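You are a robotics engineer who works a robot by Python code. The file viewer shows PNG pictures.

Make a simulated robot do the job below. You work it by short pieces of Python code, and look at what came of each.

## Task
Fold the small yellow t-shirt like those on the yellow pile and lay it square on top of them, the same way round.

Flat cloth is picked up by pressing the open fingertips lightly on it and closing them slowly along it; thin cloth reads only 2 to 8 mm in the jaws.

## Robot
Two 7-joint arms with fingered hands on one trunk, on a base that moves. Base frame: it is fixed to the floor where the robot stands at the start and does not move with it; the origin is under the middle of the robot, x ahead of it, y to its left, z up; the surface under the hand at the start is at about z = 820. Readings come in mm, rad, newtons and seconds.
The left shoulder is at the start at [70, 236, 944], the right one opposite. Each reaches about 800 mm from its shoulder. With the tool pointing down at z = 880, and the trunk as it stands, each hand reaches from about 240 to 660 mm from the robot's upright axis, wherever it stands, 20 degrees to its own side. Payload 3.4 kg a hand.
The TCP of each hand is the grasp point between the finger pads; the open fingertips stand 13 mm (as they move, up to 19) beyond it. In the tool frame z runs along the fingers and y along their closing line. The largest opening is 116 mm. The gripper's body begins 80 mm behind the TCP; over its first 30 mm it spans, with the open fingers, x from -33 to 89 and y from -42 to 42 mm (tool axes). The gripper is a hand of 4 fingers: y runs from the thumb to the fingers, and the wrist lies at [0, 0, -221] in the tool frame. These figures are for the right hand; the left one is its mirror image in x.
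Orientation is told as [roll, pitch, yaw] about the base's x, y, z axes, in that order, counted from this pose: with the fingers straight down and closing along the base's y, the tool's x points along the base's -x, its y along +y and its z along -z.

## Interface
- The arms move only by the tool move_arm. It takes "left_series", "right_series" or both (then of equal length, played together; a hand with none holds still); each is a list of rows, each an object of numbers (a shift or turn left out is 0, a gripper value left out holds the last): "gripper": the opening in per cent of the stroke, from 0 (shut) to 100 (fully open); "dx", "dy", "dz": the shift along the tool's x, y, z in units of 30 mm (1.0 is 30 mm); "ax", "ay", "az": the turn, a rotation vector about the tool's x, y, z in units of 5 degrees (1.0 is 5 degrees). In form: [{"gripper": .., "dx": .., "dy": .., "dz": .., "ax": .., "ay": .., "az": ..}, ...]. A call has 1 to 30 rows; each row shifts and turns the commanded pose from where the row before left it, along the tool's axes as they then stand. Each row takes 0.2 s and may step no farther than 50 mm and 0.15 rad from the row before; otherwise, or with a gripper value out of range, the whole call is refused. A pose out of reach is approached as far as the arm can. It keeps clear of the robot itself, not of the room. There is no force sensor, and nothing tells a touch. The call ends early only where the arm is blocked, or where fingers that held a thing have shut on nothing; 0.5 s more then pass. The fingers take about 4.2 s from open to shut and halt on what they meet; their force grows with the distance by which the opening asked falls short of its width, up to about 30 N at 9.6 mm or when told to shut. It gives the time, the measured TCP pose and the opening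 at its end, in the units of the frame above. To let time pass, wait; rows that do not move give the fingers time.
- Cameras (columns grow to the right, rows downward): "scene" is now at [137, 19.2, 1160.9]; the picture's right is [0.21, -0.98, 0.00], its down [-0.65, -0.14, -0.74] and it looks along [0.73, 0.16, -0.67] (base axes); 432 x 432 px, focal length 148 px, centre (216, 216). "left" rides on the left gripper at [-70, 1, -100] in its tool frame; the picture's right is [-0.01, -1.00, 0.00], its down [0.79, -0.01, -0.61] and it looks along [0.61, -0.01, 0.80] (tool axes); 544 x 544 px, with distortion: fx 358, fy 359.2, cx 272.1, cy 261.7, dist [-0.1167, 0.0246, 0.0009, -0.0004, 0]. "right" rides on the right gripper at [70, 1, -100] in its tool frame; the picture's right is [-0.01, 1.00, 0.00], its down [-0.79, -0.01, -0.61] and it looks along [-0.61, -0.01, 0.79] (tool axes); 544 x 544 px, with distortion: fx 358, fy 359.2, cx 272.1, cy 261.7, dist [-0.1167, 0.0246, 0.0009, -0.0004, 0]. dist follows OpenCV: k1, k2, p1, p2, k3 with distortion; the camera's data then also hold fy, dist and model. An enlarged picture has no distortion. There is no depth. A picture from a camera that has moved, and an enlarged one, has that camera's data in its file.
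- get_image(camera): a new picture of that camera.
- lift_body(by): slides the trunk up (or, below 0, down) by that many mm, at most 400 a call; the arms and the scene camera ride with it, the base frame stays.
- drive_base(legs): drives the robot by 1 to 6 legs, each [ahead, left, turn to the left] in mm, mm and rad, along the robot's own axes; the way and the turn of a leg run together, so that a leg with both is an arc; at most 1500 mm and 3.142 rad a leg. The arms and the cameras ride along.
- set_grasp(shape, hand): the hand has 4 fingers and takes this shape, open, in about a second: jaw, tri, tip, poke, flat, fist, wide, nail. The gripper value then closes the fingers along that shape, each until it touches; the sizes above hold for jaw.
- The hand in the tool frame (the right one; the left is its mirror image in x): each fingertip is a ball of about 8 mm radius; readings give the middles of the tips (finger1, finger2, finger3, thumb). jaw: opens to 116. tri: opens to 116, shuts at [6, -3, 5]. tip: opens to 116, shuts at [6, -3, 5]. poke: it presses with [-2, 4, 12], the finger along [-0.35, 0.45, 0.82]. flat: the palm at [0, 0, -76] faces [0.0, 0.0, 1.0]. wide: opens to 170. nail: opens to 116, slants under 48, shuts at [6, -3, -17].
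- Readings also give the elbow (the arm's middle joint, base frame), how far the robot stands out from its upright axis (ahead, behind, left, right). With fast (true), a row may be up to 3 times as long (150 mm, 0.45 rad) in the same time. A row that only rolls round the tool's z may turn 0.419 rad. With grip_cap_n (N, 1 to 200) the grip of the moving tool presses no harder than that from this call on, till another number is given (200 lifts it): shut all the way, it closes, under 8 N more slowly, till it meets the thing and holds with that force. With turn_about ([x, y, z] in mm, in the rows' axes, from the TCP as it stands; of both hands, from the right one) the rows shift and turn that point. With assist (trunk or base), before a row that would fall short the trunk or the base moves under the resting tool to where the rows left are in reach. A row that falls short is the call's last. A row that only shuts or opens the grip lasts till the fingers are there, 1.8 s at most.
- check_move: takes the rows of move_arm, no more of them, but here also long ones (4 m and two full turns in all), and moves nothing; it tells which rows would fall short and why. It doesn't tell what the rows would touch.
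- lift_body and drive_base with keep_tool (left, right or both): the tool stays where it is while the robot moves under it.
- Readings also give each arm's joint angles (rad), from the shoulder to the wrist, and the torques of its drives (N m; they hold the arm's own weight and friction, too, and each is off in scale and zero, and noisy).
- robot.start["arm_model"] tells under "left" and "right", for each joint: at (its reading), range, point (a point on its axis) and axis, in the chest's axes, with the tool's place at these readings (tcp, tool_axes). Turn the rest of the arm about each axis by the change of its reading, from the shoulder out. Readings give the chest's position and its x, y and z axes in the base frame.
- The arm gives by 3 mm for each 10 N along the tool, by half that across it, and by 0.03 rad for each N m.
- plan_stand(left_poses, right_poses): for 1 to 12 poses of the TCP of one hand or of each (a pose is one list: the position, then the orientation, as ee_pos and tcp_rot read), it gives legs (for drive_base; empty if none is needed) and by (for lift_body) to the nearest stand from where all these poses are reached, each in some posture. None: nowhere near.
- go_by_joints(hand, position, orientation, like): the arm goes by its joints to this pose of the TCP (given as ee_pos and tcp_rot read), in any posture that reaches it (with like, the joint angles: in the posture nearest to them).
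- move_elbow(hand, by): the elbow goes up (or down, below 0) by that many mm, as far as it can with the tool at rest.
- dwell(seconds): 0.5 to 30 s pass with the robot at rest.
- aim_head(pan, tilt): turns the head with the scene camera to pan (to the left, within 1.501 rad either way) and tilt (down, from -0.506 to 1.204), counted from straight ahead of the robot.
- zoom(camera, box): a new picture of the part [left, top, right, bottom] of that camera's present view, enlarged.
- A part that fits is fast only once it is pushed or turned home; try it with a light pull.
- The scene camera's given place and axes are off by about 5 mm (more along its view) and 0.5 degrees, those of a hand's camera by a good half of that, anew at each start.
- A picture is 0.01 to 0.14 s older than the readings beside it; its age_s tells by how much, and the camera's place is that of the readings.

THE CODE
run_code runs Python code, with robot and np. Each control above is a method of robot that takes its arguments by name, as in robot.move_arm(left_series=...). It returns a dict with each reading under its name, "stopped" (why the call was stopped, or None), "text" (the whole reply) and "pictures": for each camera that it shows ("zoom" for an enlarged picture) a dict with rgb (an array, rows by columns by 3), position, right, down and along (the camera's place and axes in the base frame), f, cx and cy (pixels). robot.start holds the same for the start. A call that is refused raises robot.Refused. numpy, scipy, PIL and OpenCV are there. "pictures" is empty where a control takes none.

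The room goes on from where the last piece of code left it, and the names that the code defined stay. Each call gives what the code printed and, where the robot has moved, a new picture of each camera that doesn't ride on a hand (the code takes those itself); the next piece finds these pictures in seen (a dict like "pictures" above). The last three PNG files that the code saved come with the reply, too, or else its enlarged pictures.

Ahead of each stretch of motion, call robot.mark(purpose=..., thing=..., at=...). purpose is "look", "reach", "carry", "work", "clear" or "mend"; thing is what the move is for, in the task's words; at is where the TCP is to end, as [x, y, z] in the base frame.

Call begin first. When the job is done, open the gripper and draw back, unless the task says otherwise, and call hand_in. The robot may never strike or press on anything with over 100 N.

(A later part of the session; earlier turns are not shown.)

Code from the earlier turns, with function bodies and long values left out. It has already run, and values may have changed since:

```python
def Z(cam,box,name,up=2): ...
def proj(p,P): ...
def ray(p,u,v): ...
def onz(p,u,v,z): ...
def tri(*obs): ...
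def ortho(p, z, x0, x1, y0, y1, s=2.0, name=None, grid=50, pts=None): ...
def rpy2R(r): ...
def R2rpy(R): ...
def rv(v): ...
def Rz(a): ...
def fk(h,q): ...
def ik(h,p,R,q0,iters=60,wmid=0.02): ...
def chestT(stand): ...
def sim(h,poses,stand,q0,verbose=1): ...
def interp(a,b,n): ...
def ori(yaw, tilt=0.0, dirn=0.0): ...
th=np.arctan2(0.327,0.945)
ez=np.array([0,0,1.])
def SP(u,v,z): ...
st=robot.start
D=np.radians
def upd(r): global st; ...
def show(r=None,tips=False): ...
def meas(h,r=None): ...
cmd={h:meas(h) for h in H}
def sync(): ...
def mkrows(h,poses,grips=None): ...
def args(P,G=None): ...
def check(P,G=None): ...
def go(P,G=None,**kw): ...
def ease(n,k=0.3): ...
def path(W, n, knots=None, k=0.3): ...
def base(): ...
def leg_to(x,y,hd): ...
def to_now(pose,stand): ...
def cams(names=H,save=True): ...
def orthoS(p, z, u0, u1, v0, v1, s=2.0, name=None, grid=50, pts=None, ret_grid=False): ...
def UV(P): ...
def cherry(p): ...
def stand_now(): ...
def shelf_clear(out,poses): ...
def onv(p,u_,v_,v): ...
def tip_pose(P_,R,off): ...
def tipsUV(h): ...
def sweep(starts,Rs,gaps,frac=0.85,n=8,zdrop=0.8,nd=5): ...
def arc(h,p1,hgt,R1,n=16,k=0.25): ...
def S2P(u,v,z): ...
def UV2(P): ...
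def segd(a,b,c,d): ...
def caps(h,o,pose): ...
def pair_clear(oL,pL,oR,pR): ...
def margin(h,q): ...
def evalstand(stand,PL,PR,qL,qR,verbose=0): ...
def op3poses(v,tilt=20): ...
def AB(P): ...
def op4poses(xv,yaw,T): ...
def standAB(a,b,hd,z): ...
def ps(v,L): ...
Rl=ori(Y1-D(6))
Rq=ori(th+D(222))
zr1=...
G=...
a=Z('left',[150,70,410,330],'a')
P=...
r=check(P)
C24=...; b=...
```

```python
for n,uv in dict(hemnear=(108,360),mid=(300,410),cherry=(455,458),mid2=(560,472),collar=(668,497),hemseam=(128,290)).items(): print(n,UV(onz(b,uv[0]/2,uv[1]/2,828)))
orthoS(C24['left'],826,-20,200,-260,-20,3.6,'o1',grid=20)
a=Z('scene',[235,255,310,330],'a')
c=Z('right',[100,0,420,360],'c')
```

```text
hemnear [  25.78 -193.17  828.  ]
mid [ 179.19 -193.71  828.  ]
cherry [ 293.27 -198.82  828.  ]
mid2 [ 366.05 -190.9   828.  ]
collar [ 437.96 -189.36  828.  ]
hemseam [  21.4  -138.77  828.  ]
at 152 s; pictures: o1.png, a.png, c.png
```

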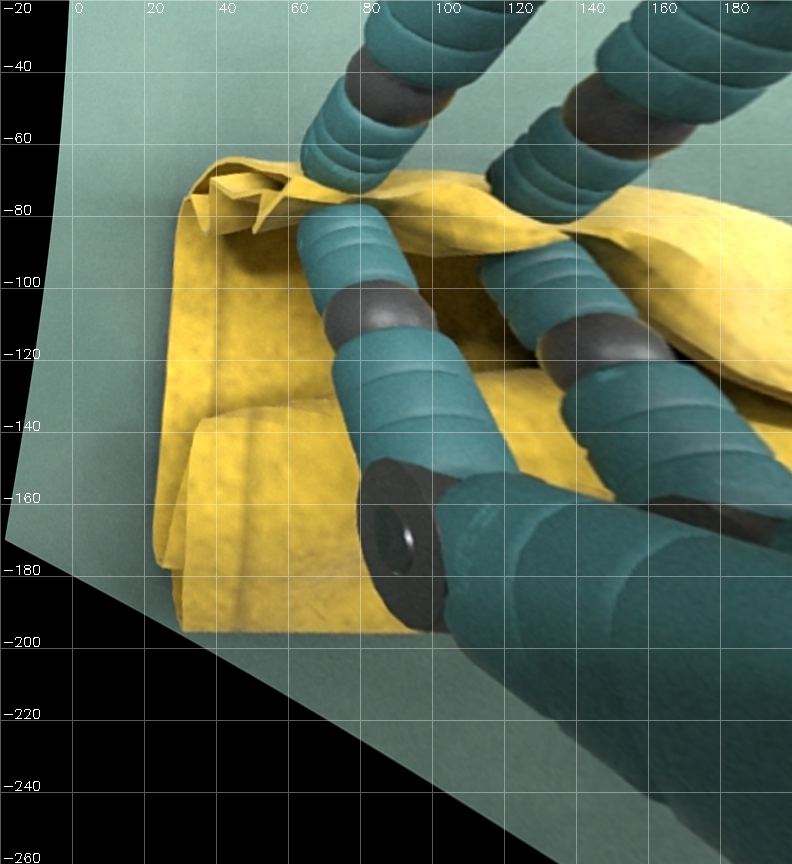

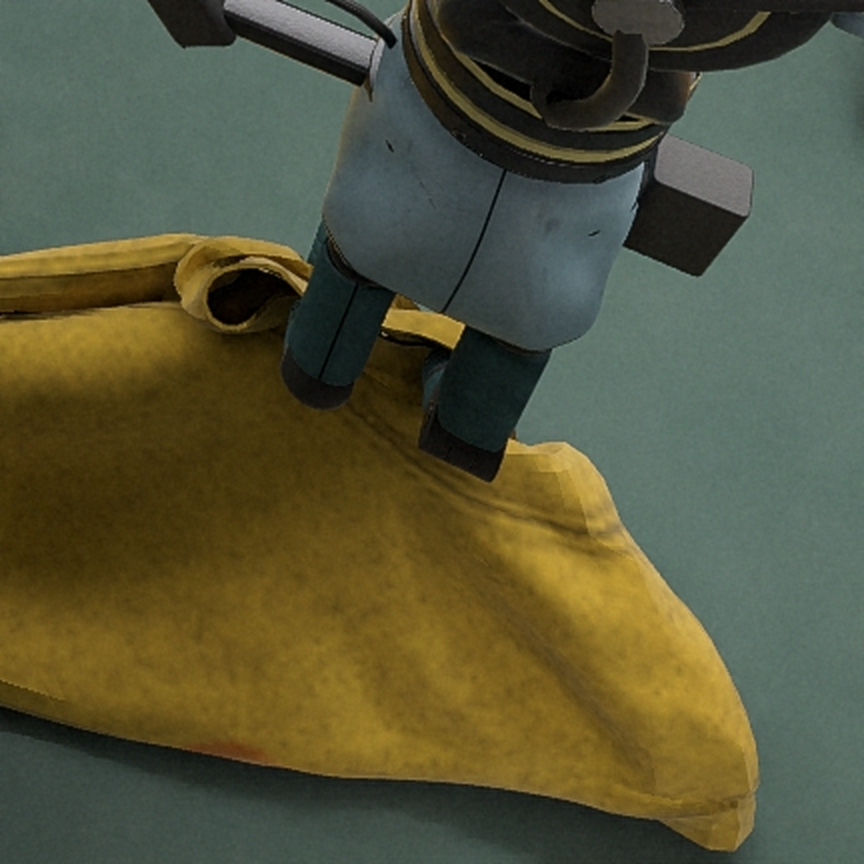

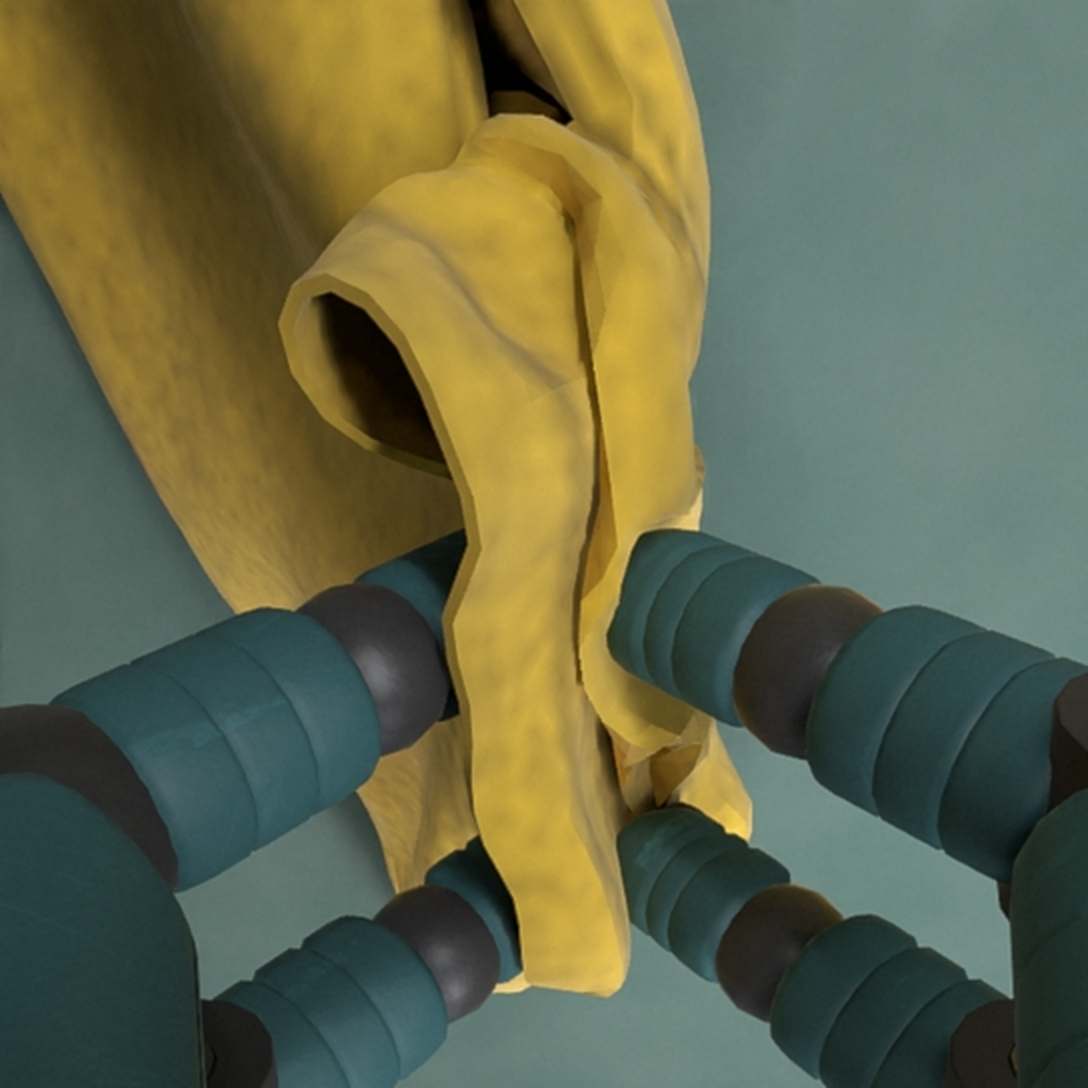

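```python
robot.mark(purpose='mend',thing='small yellow t-shirt',at=SP(310,-240,845).round(0).tolist())
Rq2=ori(th+D(250))
Pr=path([cmd['right'],(SP(322,-55,928),cmd['right'][1])],5,k=0.4)
Pr+=path([Pr[-1],(SP(318,-130,935),cmd['right'][1]),(SP(312,-205,895),Rq2),(SP(309,-242,843),Rq2)],13,k=0.25)
Pl=path([cmd['left'],(SP(67,-60,878),Rl)],5,k=0.4)
Pl+=path([Pl[-1],(SP(69,-85,878),Rl),(SP(71,-118,862),Rl)],13,k=0.25)
Pr+=[Pr[-1]]*4+[(Pr[-1][0]+ez*dz,Rq2) for dz in (5,14,24)]; Pl+=[Pl[-1]]*7
P={'left':Pl,'right':Pr}; G={'right':[None]*18+[22,28,34,38,40,40,40]}
print([round(np.linalg.norm(x[0]-y[0])) for x,y in zip(P['left'],P['right'])])
r=check(P,G)
if r['text'].startswith('every row'):
    go(P,G); sync() if st['stopped'] else None; show()
    C25=cams()
    b=Z('scene',[160,225,340,405],'b')
    zr2=Z('right',[70,0,470,400],'c')
```

```text
[260, 259, 259, 260, 260, 260, 260, 259, 260, 261, 261, 261, 262, 264, 265, 267, 268, 269, 269, 269, 269, 269, 269, 268, 268]
check: every row is in reach
left fingertips at the last pose, as now bent (base frame): [[481.0, 254.0, 861.0], [488.0, 216.0, 860.0], [504.0, 220.0, 860.0], [497.0, 257.0, 860.0]]
right fingertips at the last pose, as now bent (base frame): [[460.0, -10.0, 868.0], [462.0, -48.0, 867.0], [446.0, -48.0, 867.0], [443.0, -10.0, 867.0]]
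left res [-1.  -0.3 -0.5] rot [0.0, -0.002, -0.001] gap 15.0
right res [ 0.8 -0.4  0.6] rot [0.003, -0.009, -0.0] gap 38.5
t 158.7 stopped None base [174.0, -22.5, 0.34] chest [178.1, -22.6, 1218.7]
left [491.2 236.5 861.5] [-0.002, 0.0, 1.798] gap 15.0 q [ 1.49  0.77 -1.92  2.04 -1.83  1.23  1.2 ] elb [306.0, 455.0, 1191.0]
right [453.7 -29.  867.6] [0.009, 0.003, -1.587] gap 38.5 q [ 1.74  0.53 -2.24  2.4  -1.93  1.08 -0.87] elb [591.9, -252.0, 1243.0]
at 159 s; pictures: scene, hands.png, b.png, c.png
```

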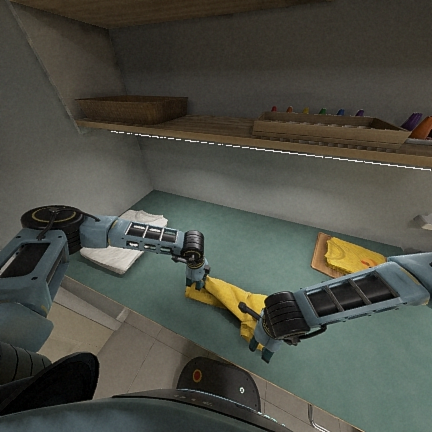

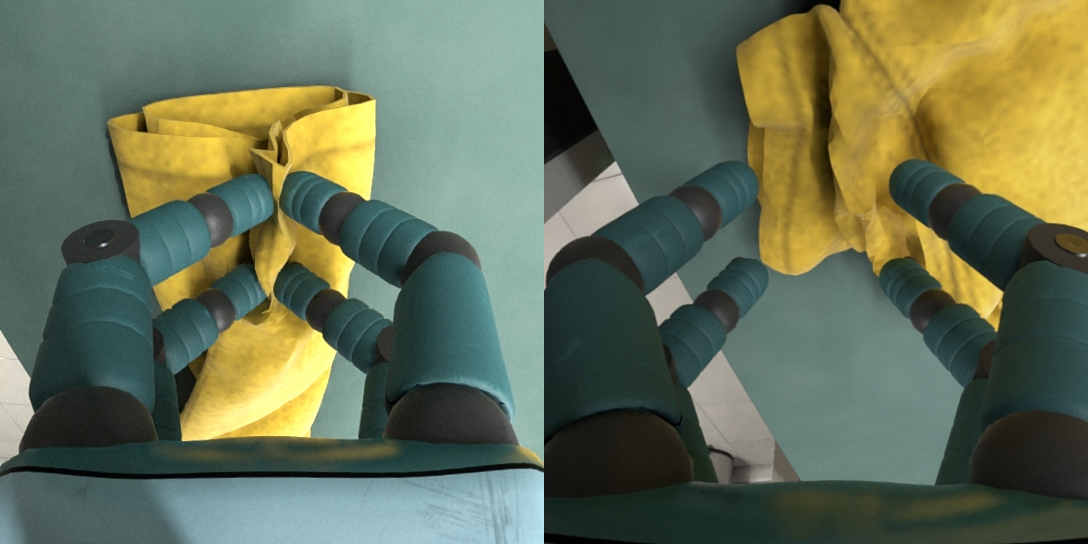

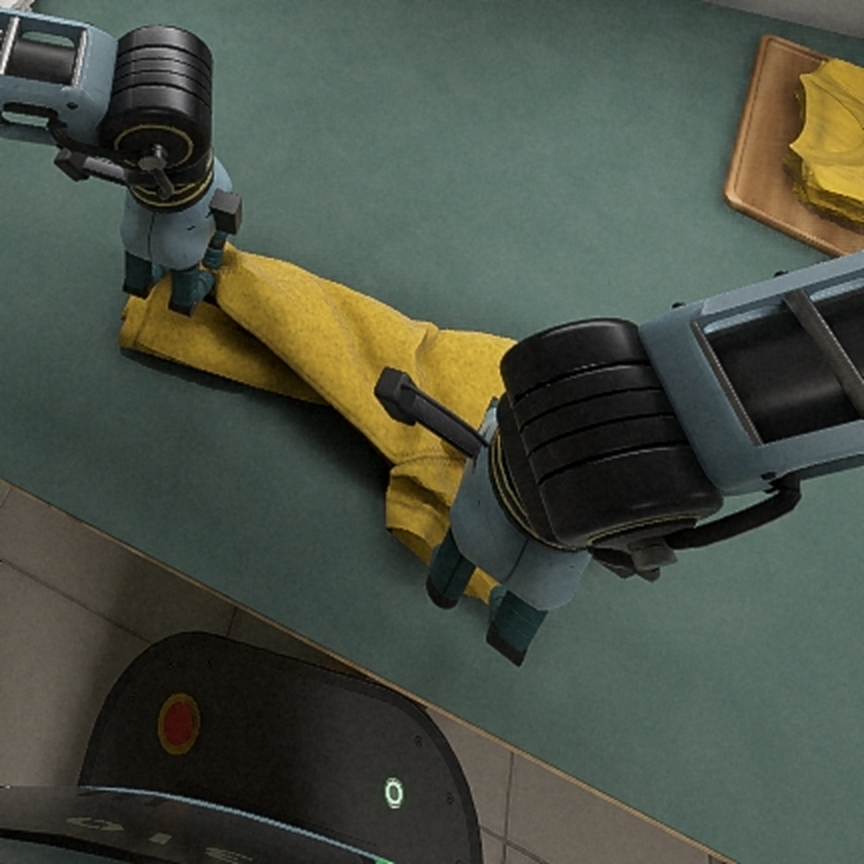

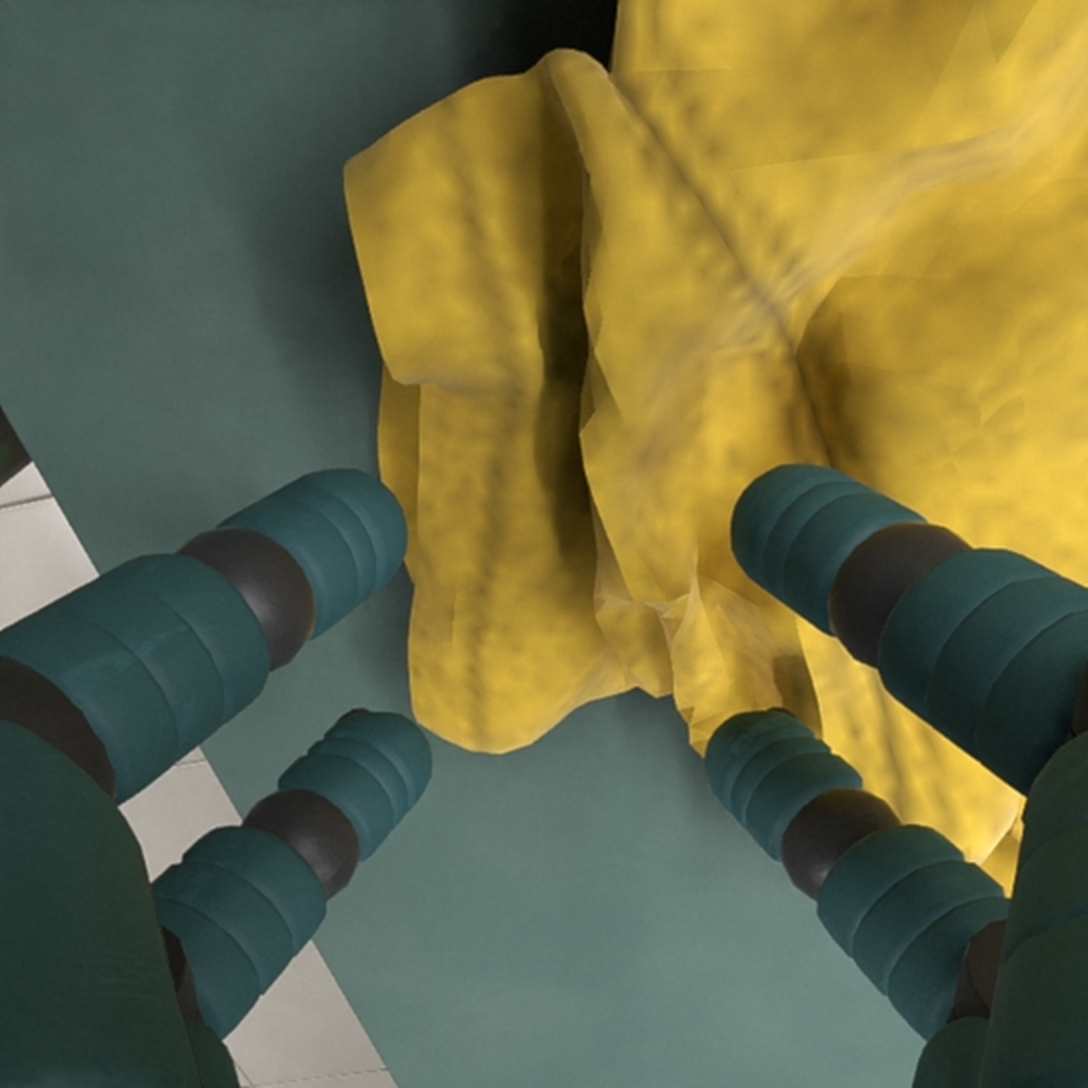

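```python
a=Z('scene',[228,305,278,355],'a')
X,e=tri((b,387/2,528/2),(zr2,345/2,165/2)); print('corner',UV(X),e)
X,e=tri((b,391/2,466/2),(zr2,565/2,50/2)); print('ridge end',UV(X),e)
orthoS(zr2,832,230,380,-310,-160,5,'o1',grid=20,pts=tipsUV('right'));
```

```text
corner [ 248.58 -248.83  823.7 ] [1.3, 1.3]
ridge end [ 246.98 -215.97  836.18] [1.1, 1.1]
at 159 s; pictures: a.png, o1.png
```

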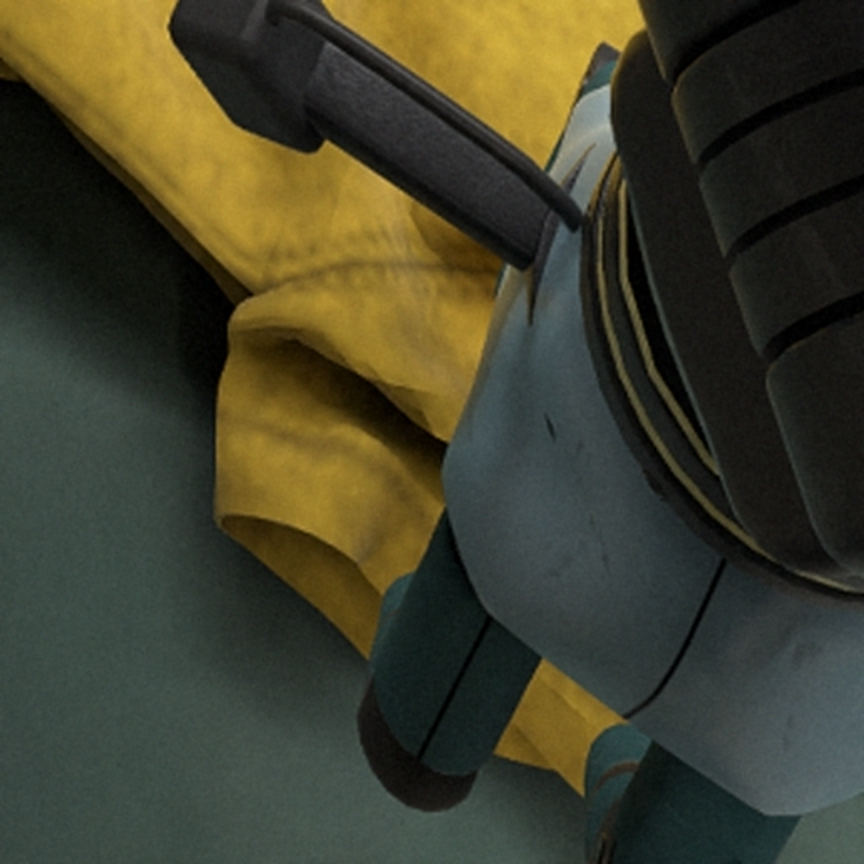

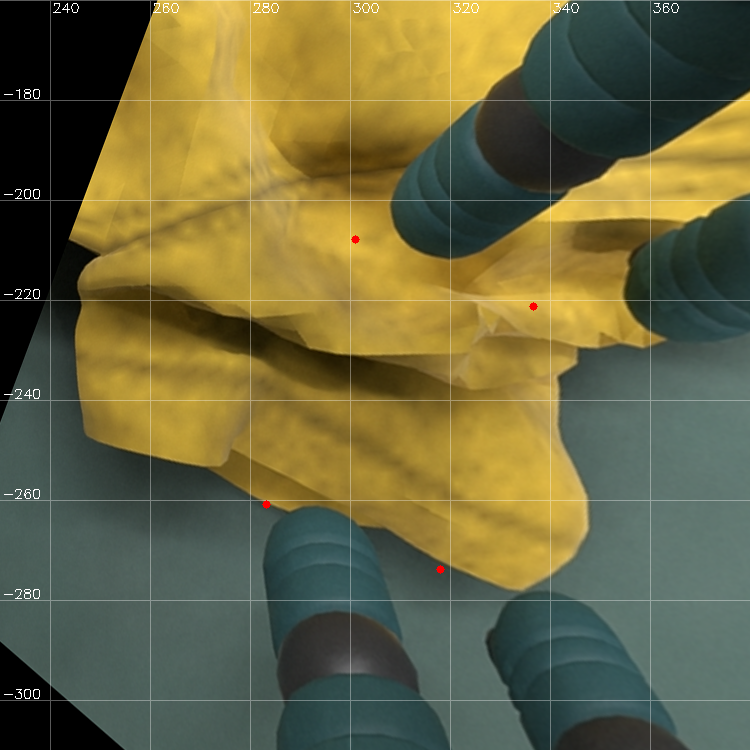

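```python
P,G=sweep({'right':SP(312,-267,833)},{'right':Rq2},{'right':26},frac=0.9,n=6,nd=6)
go(P,G); show(tips=True)
b=Z('right',[130,40,430,340],'b')
Pr=path([cmd['right'],(SP(314,-240,890),Rq2)],6,k=0.4)
go({'right':Pr}); sync() if st['stopped'] else None; show()
c=Z('right',[0,0,544,544],'c')
a=Z('scene',[200,270,310,380],'a')
```

```text
right res [ 0.5 -0.4  1.4] rot [-0.0, -0.002, 0.002] gap 12.9
t 161.8 stopped None base [174.0, -22.5, 0.34] chest [177.3, -22.7, 1219.9]
left [490.9 236.5 861.5] [-0.002, 0.0, 1.798] gap 15.0 q [ 1.48  0.77 -1.93  2.03 -1.83  1.23  1.2 ] elb [306.0, 455.0, 1191.0]
   tips [[-18.7, 6.0, 0.1], [18.6, 8.2, 1.6], [19.4, -7.8, 1.2], [-19.1, -9.9, 1.8]] tq [10.13, -0.28, 5.28, 1.25, -0.05, -0.02, 0.04]
right [442.4 -40.2 833.6] [0.002, 0.0, -1.585] gap 12.9 q [ 1.63  0.52 -2.3   2.37 -2.08  1.07 -0.83] elb [594.0, -251.0, 1215.0]
   tips [[19.0, 5.9, -0.6], [-19.3, 8.8, 1.4], [-18.8, -7.5, 2.5], [17.8, -7.3, 1.3]] tq [14.74, 0.02, 2.0, 0.81, -0.22, 0.43, 0.14]
right res [ 1.  -1.   0.6] rot [-0.0, -0.002, 0.002] gap 11.9
t 163.5 stopped None base [174.1, -22.5, 0.34] chest [178.0, -22.7, 1219.8]
left [491.2 236.4 861.5] [-0.002, 0.0, 1.798] gap 15.0 q [ 1.48  0.77 -1.93  2.03 -1.83  1.23  1.2 ] elb [306.0, 455.0, 1191.0]
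right [457.4 -33.7 890.6] [0.002, 0.0, -1.585] gap 11.9 q [ 1.78  0.59 -2.19  2.44 -1.86  1.12 -0.93] elb [589.0, -270.0, 1253.0]
at 164 s; pictures: scene, b.png, c.png, a.png
```

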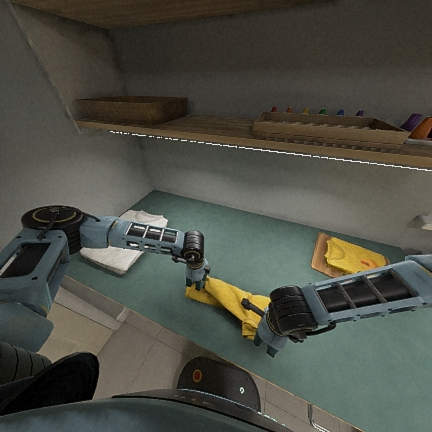

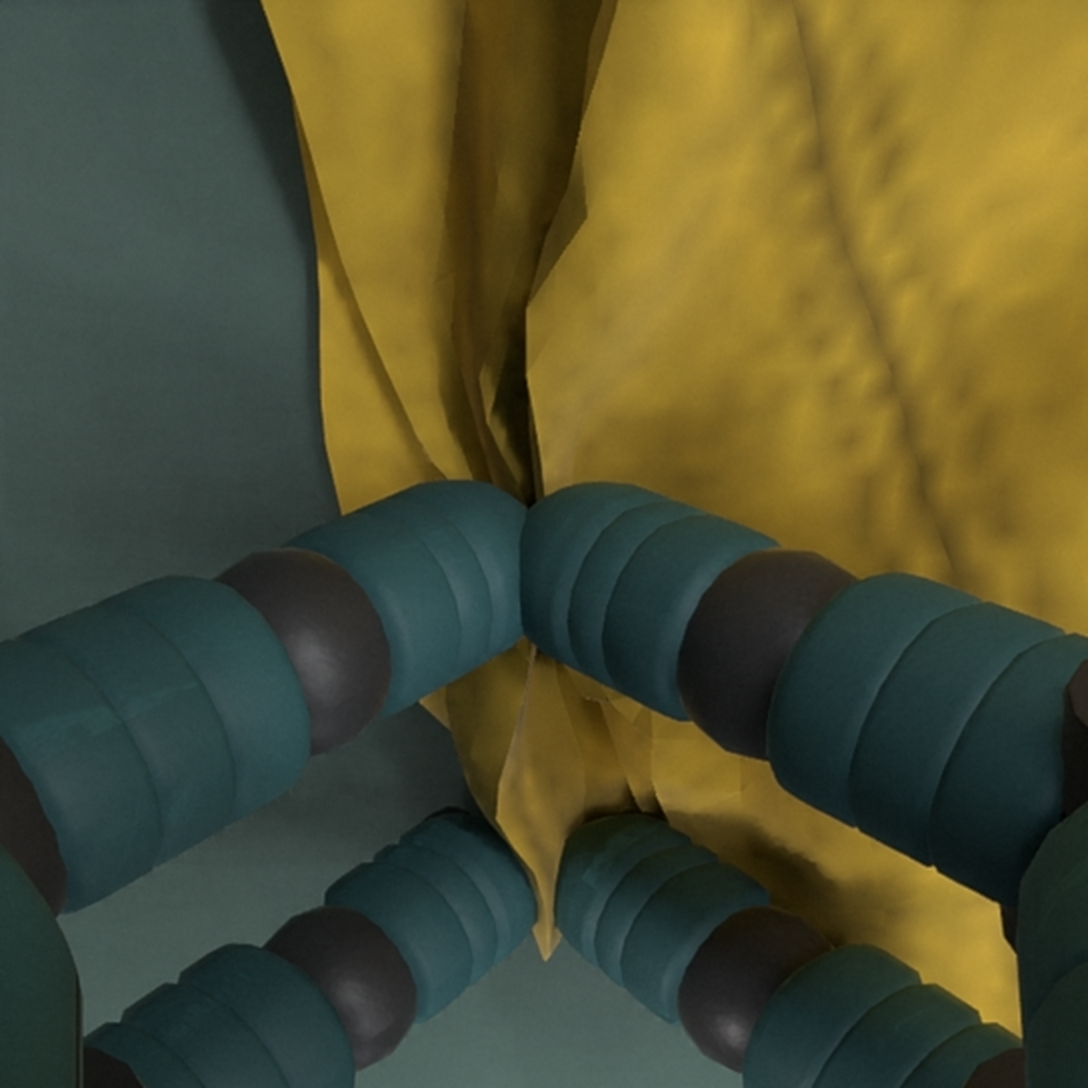

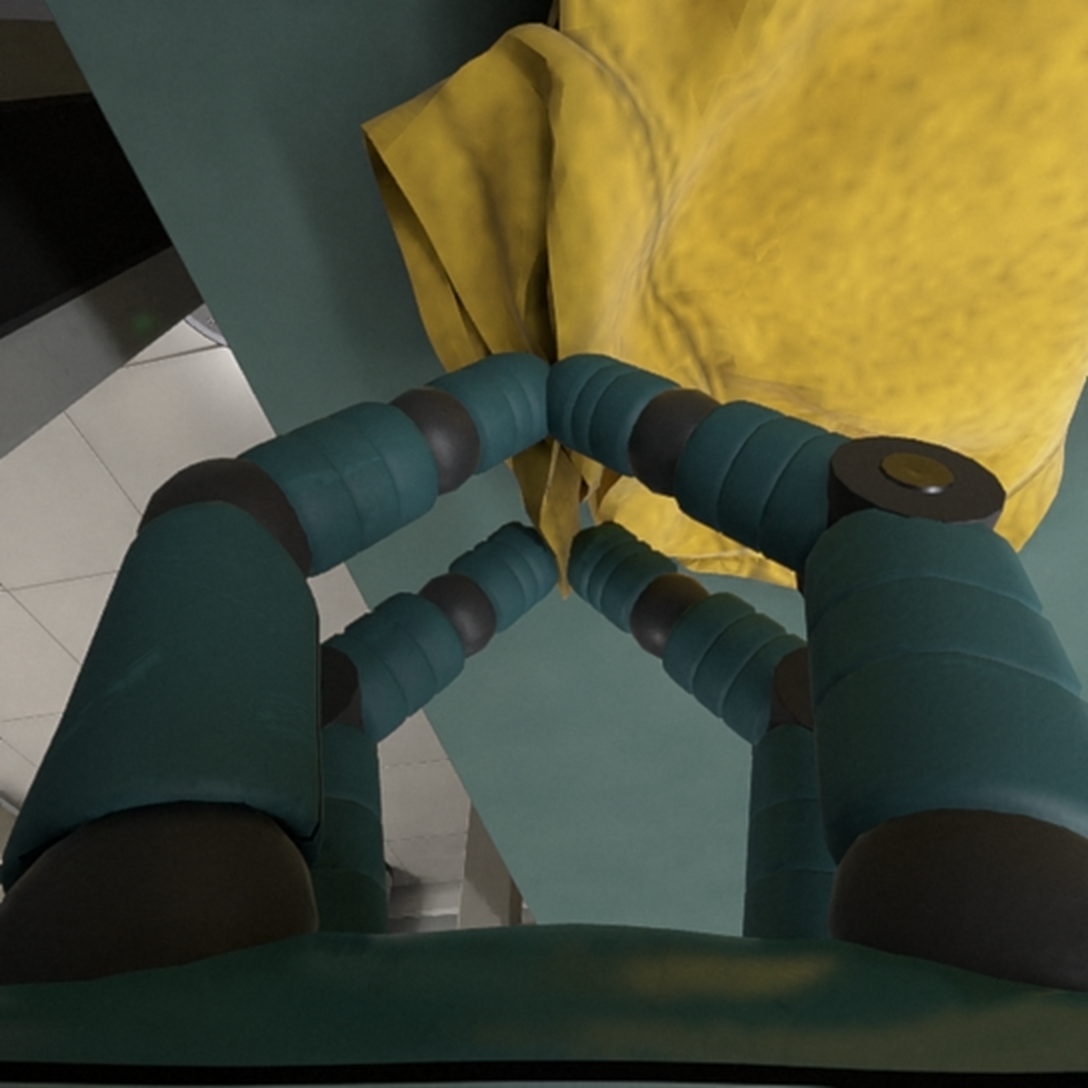

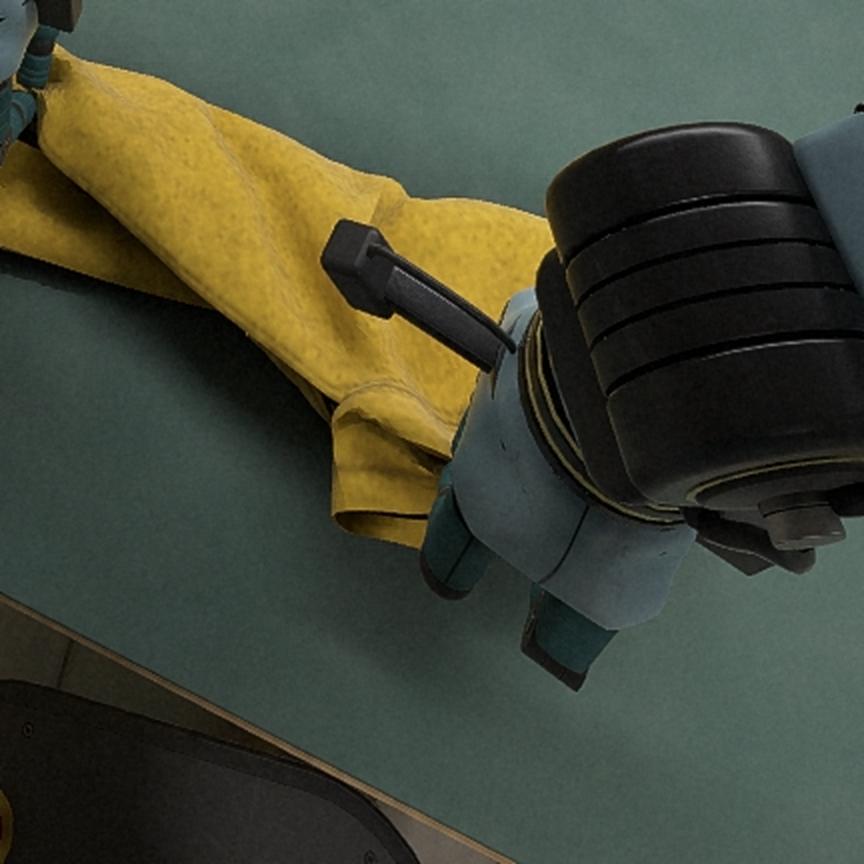

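```python
robot.mark(purpose='mend',thing='small yellow t-shirt',at=SP(352,70,905).round(0).tolist())
Rq3=ori(th+D(250),D(15),th)
P={'left':path([cmd['left'],(SP(72,-65,888),Rl),(SP(74,18,868),Rl)],16,k=0.25),
   'right':path([cmd['right'],(SP(324,-150,965),Rq2),(SP(338,-35,965),ori(th+D(250),D(6),th)),(SP(352,70,908),Rq3)],16,k=0.25)}
print([round(np.linalg.norm(x[0]-y[0])) for x,y in zip(P['left'],P['right'])])
r=check(P)
if r['text'].startswith('every row'):
    go(P); sync() if st['stopped'] else None; show()
    C26=cams()
    b=Z('scene',[160,205,340,385],'b')
    orthoS(b,824,-40,490,-330,180,1.9,'o2');
```

```text
[273, 273, 274, 275, 275, 274, 273, 273, 274, 277, 279, 281, 282, 284, 285, 286]
check: every row is in reach
left fingertips at the last pose, as now bent (base frame): [[611.0, 295.0, 868.0], [618.0, 258.0, 867.0], [633.0, 262.0, 867.0], [627.0, 299.0, 866.0]]
right fingertips at the last pose, as now bent (base frame): [[768.0, 51.0, 913.0], [772.0, 13.0, 909.0], [757.0, 14.0, 905.0], [757.0, 51.0, 909.0]]
STOPPED stopped in row 9 (right hand): the held thing left the tool; the commanded pose is now the measured one
left res [-61.5 -20.   18.6] rot [0.0, 0.0, -0.003] gap 15.0
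right res [-141.4  -29.9   58.5] rot [-0.063, 0.186, 0.003] gap 0.0
t 165.9 stopped stopped in row 9 (right hand): the held thing left the tool; the commanded pose is now the measured one base [174.1, -22.5, 0.34] chest [179.0, -22.6, 1218.7]
left [560.2 258.5 886.6] [0.0, 0.0, 1.796] gap 15.0 q [ 1.54  0.67 -1.86  1.77 -1.67  1.27  1.  ] elb [331.0, 439.0, 1203.0]
right [620.4   2.8 966.5] [0.061, 0.024, -1.583] gap 0.0 q [ 1.91  0.68 -2.04  2.01 -1.5   1.22 -1.52] elb [578.0, -293.0, 1283.0]
at 166 s; pictures: scene, hands.png, b.png, o2.png
```

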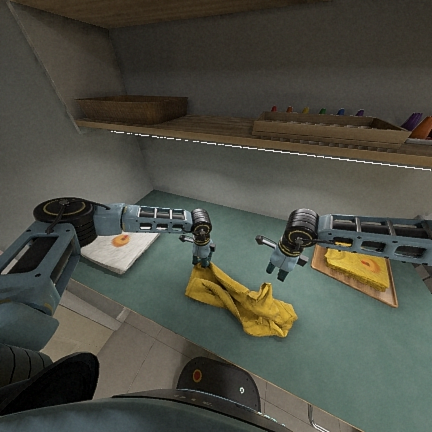

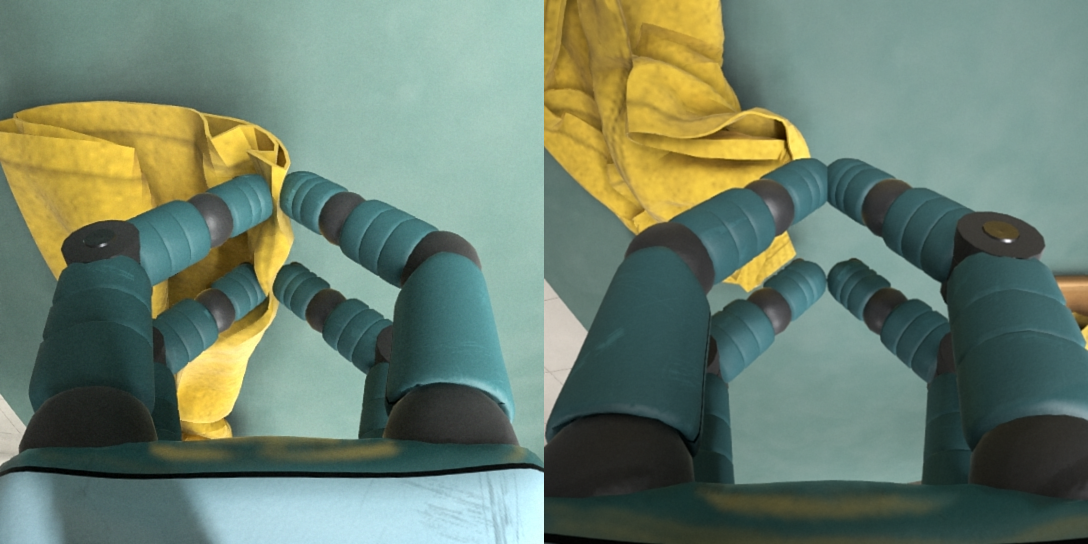

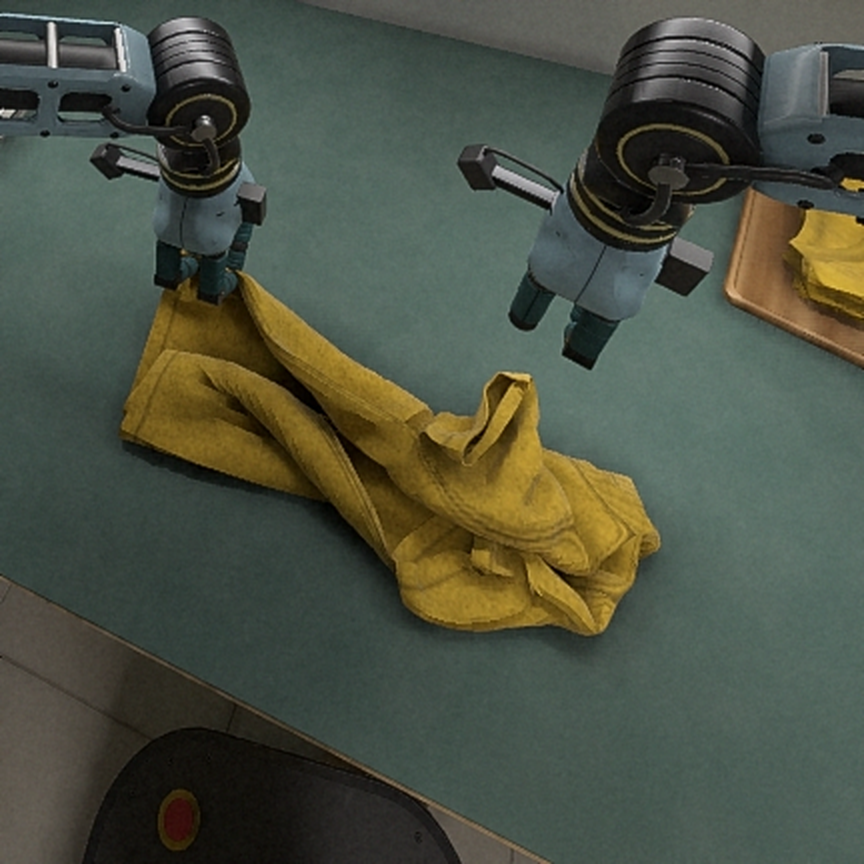

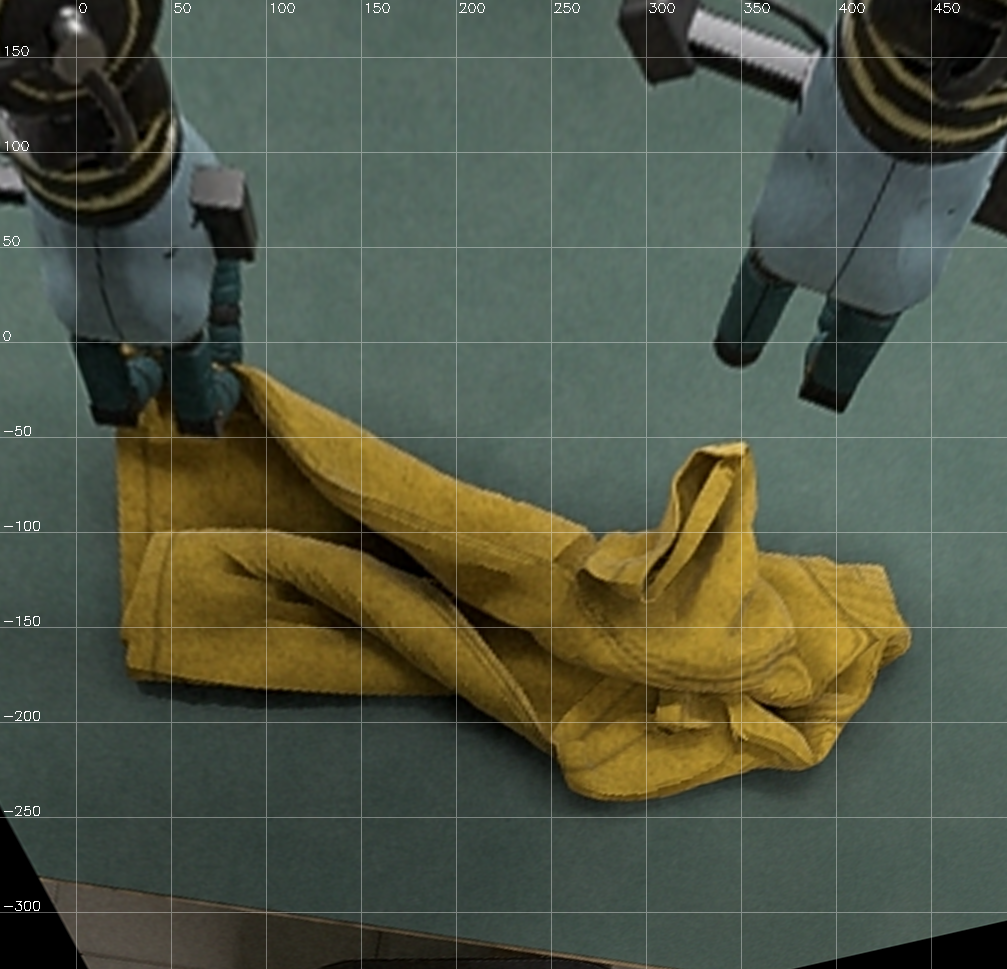

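```python
zr3=Z('right',[20,20,320,320],'c')
a=Z('scene',[235,270,305,340],'a')
```

```text
at 166 s; pictures: c.png, a.png
```

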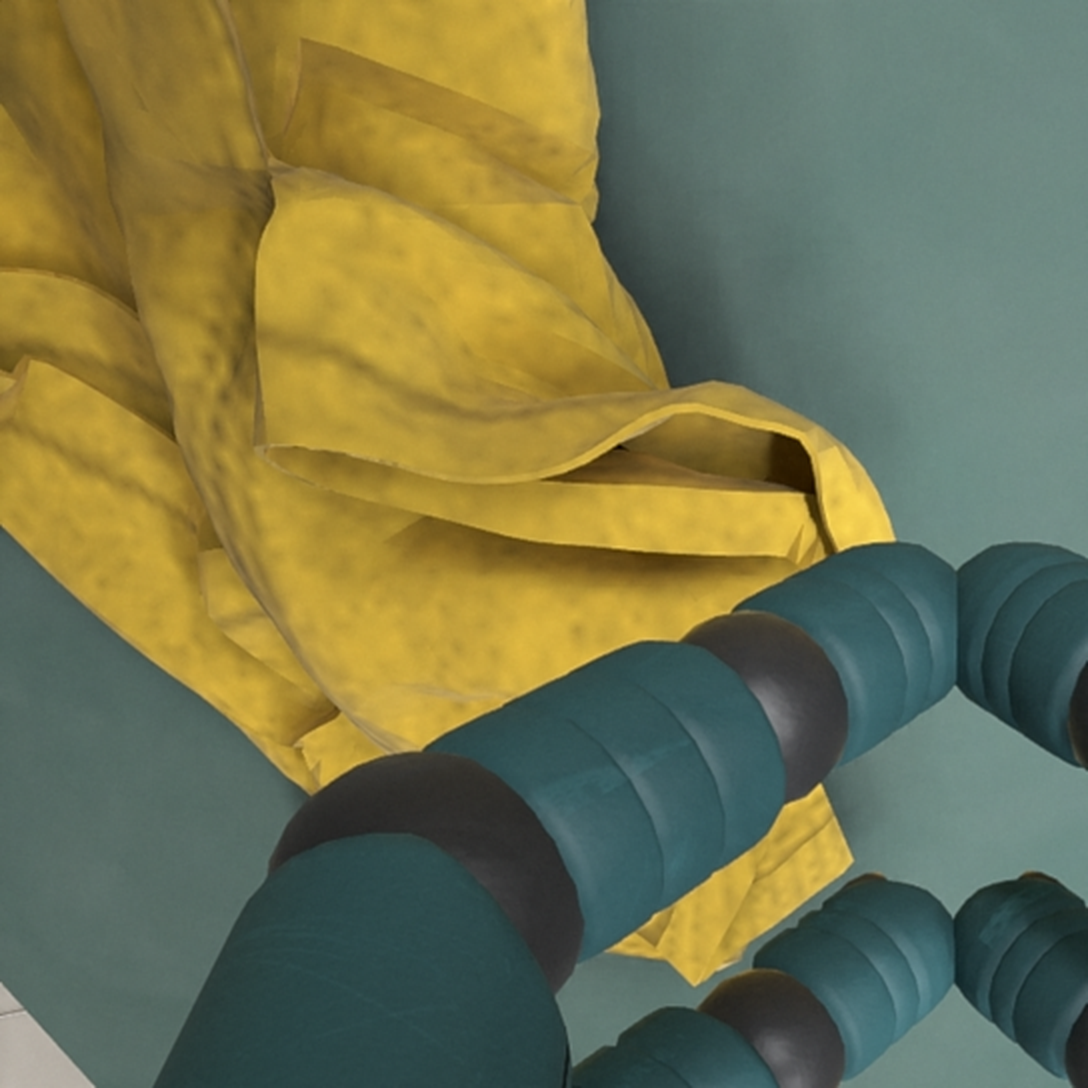

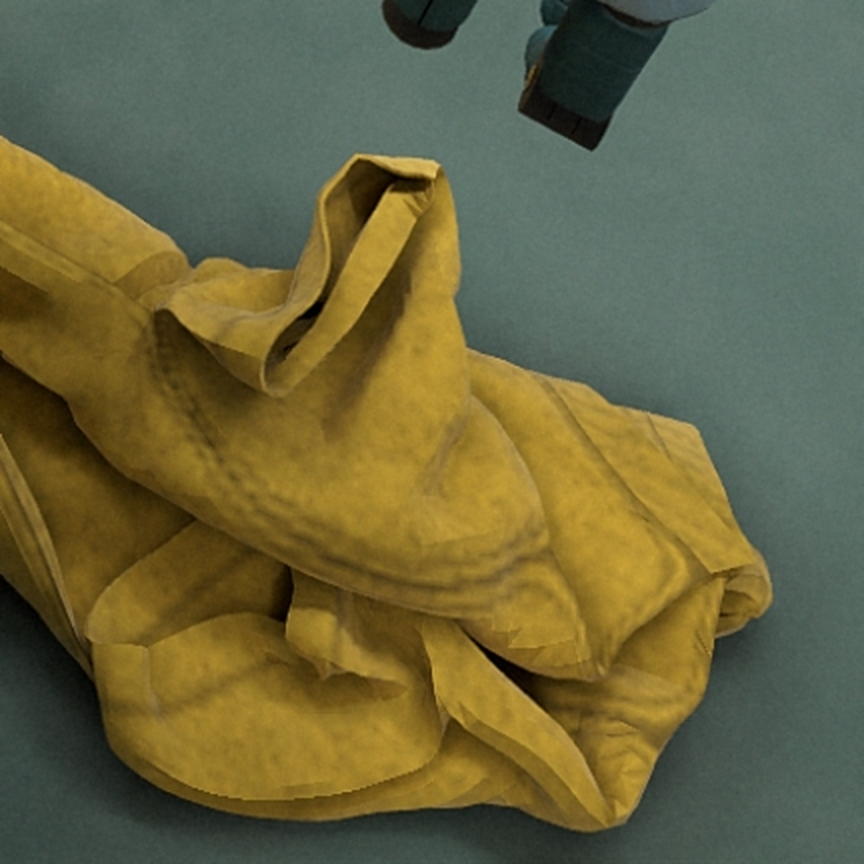

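```python
for n,s_,r_ in (('lowcorner',(270,395),(255,450)),('armpit',(155,310),(272,175)),('rimtop',(357,156),(810,435)),('rim2',(320,200),(700,405)),('lip',(395,182),(812,495)),('tipc',(438,168),(838,555)),('collar',(697,427),(853,862))):
    X,e=tri((a,s_[0]/2,s_[1]/2),(zr3,r_[0]/2,r_[1]/2)); print(n,UV(X),e)
```

```text
lowcorner [ 287.94 -158.2   880.55] [1.9, 1.9]
armpit [ 257.74 -137.76  867.93] [1.2, 1.2]
rimtop [316.84 -80.11 870.06] [0.4, 0.4]
rim2 [306.41 -95.06 867.55] [0.6, 0.6]
lip [327.88 -84.16 866.63] [0.5, 0.5]
tipc [336.94 -82.58 877.23] [1.8, 1.8]
collar [ 425.92 -117.59  825.19] [1.6, 1.6]
at 166 s; pictures: none, as the robot has not moved
```

```python
robot.mark(purpose='mend',thing='small yellow t-shirt',at=SP(314,-108,857).round(0).tolist())
Rq4=ori(th+D(150))
Pr=path([cmd['right'],(SP(314,-108,908),Rq4)],15,k=0.2)+path([(SP(314,-108,908),Rq4),(SP(314,-108,857),Rq4)],4,k=0.4)
Gr=list(np.linspace(14,44,8))+[44]*11
Pr+=[Pr[-1]]*10; Gr+=list(np.linspace(44,0,9)[1:])+[0,0]
r=check({'right':Pr},{'right':Gr})
if r['text'].startswith('every row'):
    go({'right':Pr},{'right':Gr}); show(tips=True)
    c=Z('right',[70,20,470,420],'c')
    a=Z('scene',[200,250,320,370],'a')
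```

```text
check: every row is in reach
right fingertips at the last pose, as now bent (base frame): [[598.0, 0.0, 852.0], [561.0, 6.0, 854.0], [564.0, 20.0, 854.0], [601.0, 12.0, 852.0]]
right res [0.3 0.4 0.6] rot [-0.001, -0.003, -0.001] gap 11.5
t 173.0 stopped None base [174.0, -22.5, 0.34] chest [178.6, -22.6, 1218.9]
left [559.9 258.5 886.7] [-0.002, 0.0, 1.798] gap 15.0 q [ 1.54  0.67 -1.87  1.77 -1.67  1.26  1.  ] elb [330.0, 439.0, 1203.0]
   tips [[-18.7, 6.0, 0.1], [18.6, 8.2, 1.6], [19.4, -7.8, 1.2], [-19.1, -9.9, 1.8]] tq [11.79, 0.15, 5.93, 0.58, -0.07, -0.02, 0.03]
right [581.4  10.8 857.6] [0.0, 0.003, 2.95] gap 11.5 q [ 1.7   0.53 -2.16  1.94 -1.67  1.04  0.36] elb [593.0, -253.0, 1235.0]
   tips [[18.8, 1.2, -0.4], [-19.1, 8.0, 2.2], [-19.0, -7.7, 1.4], [18.5, -8.1, 1.3]] tq [17.93, -1.1, 3.41, 0.03, 0.08, 0.15, 0.13]
at 173 s; pictures: scene, c.png, a.png
```

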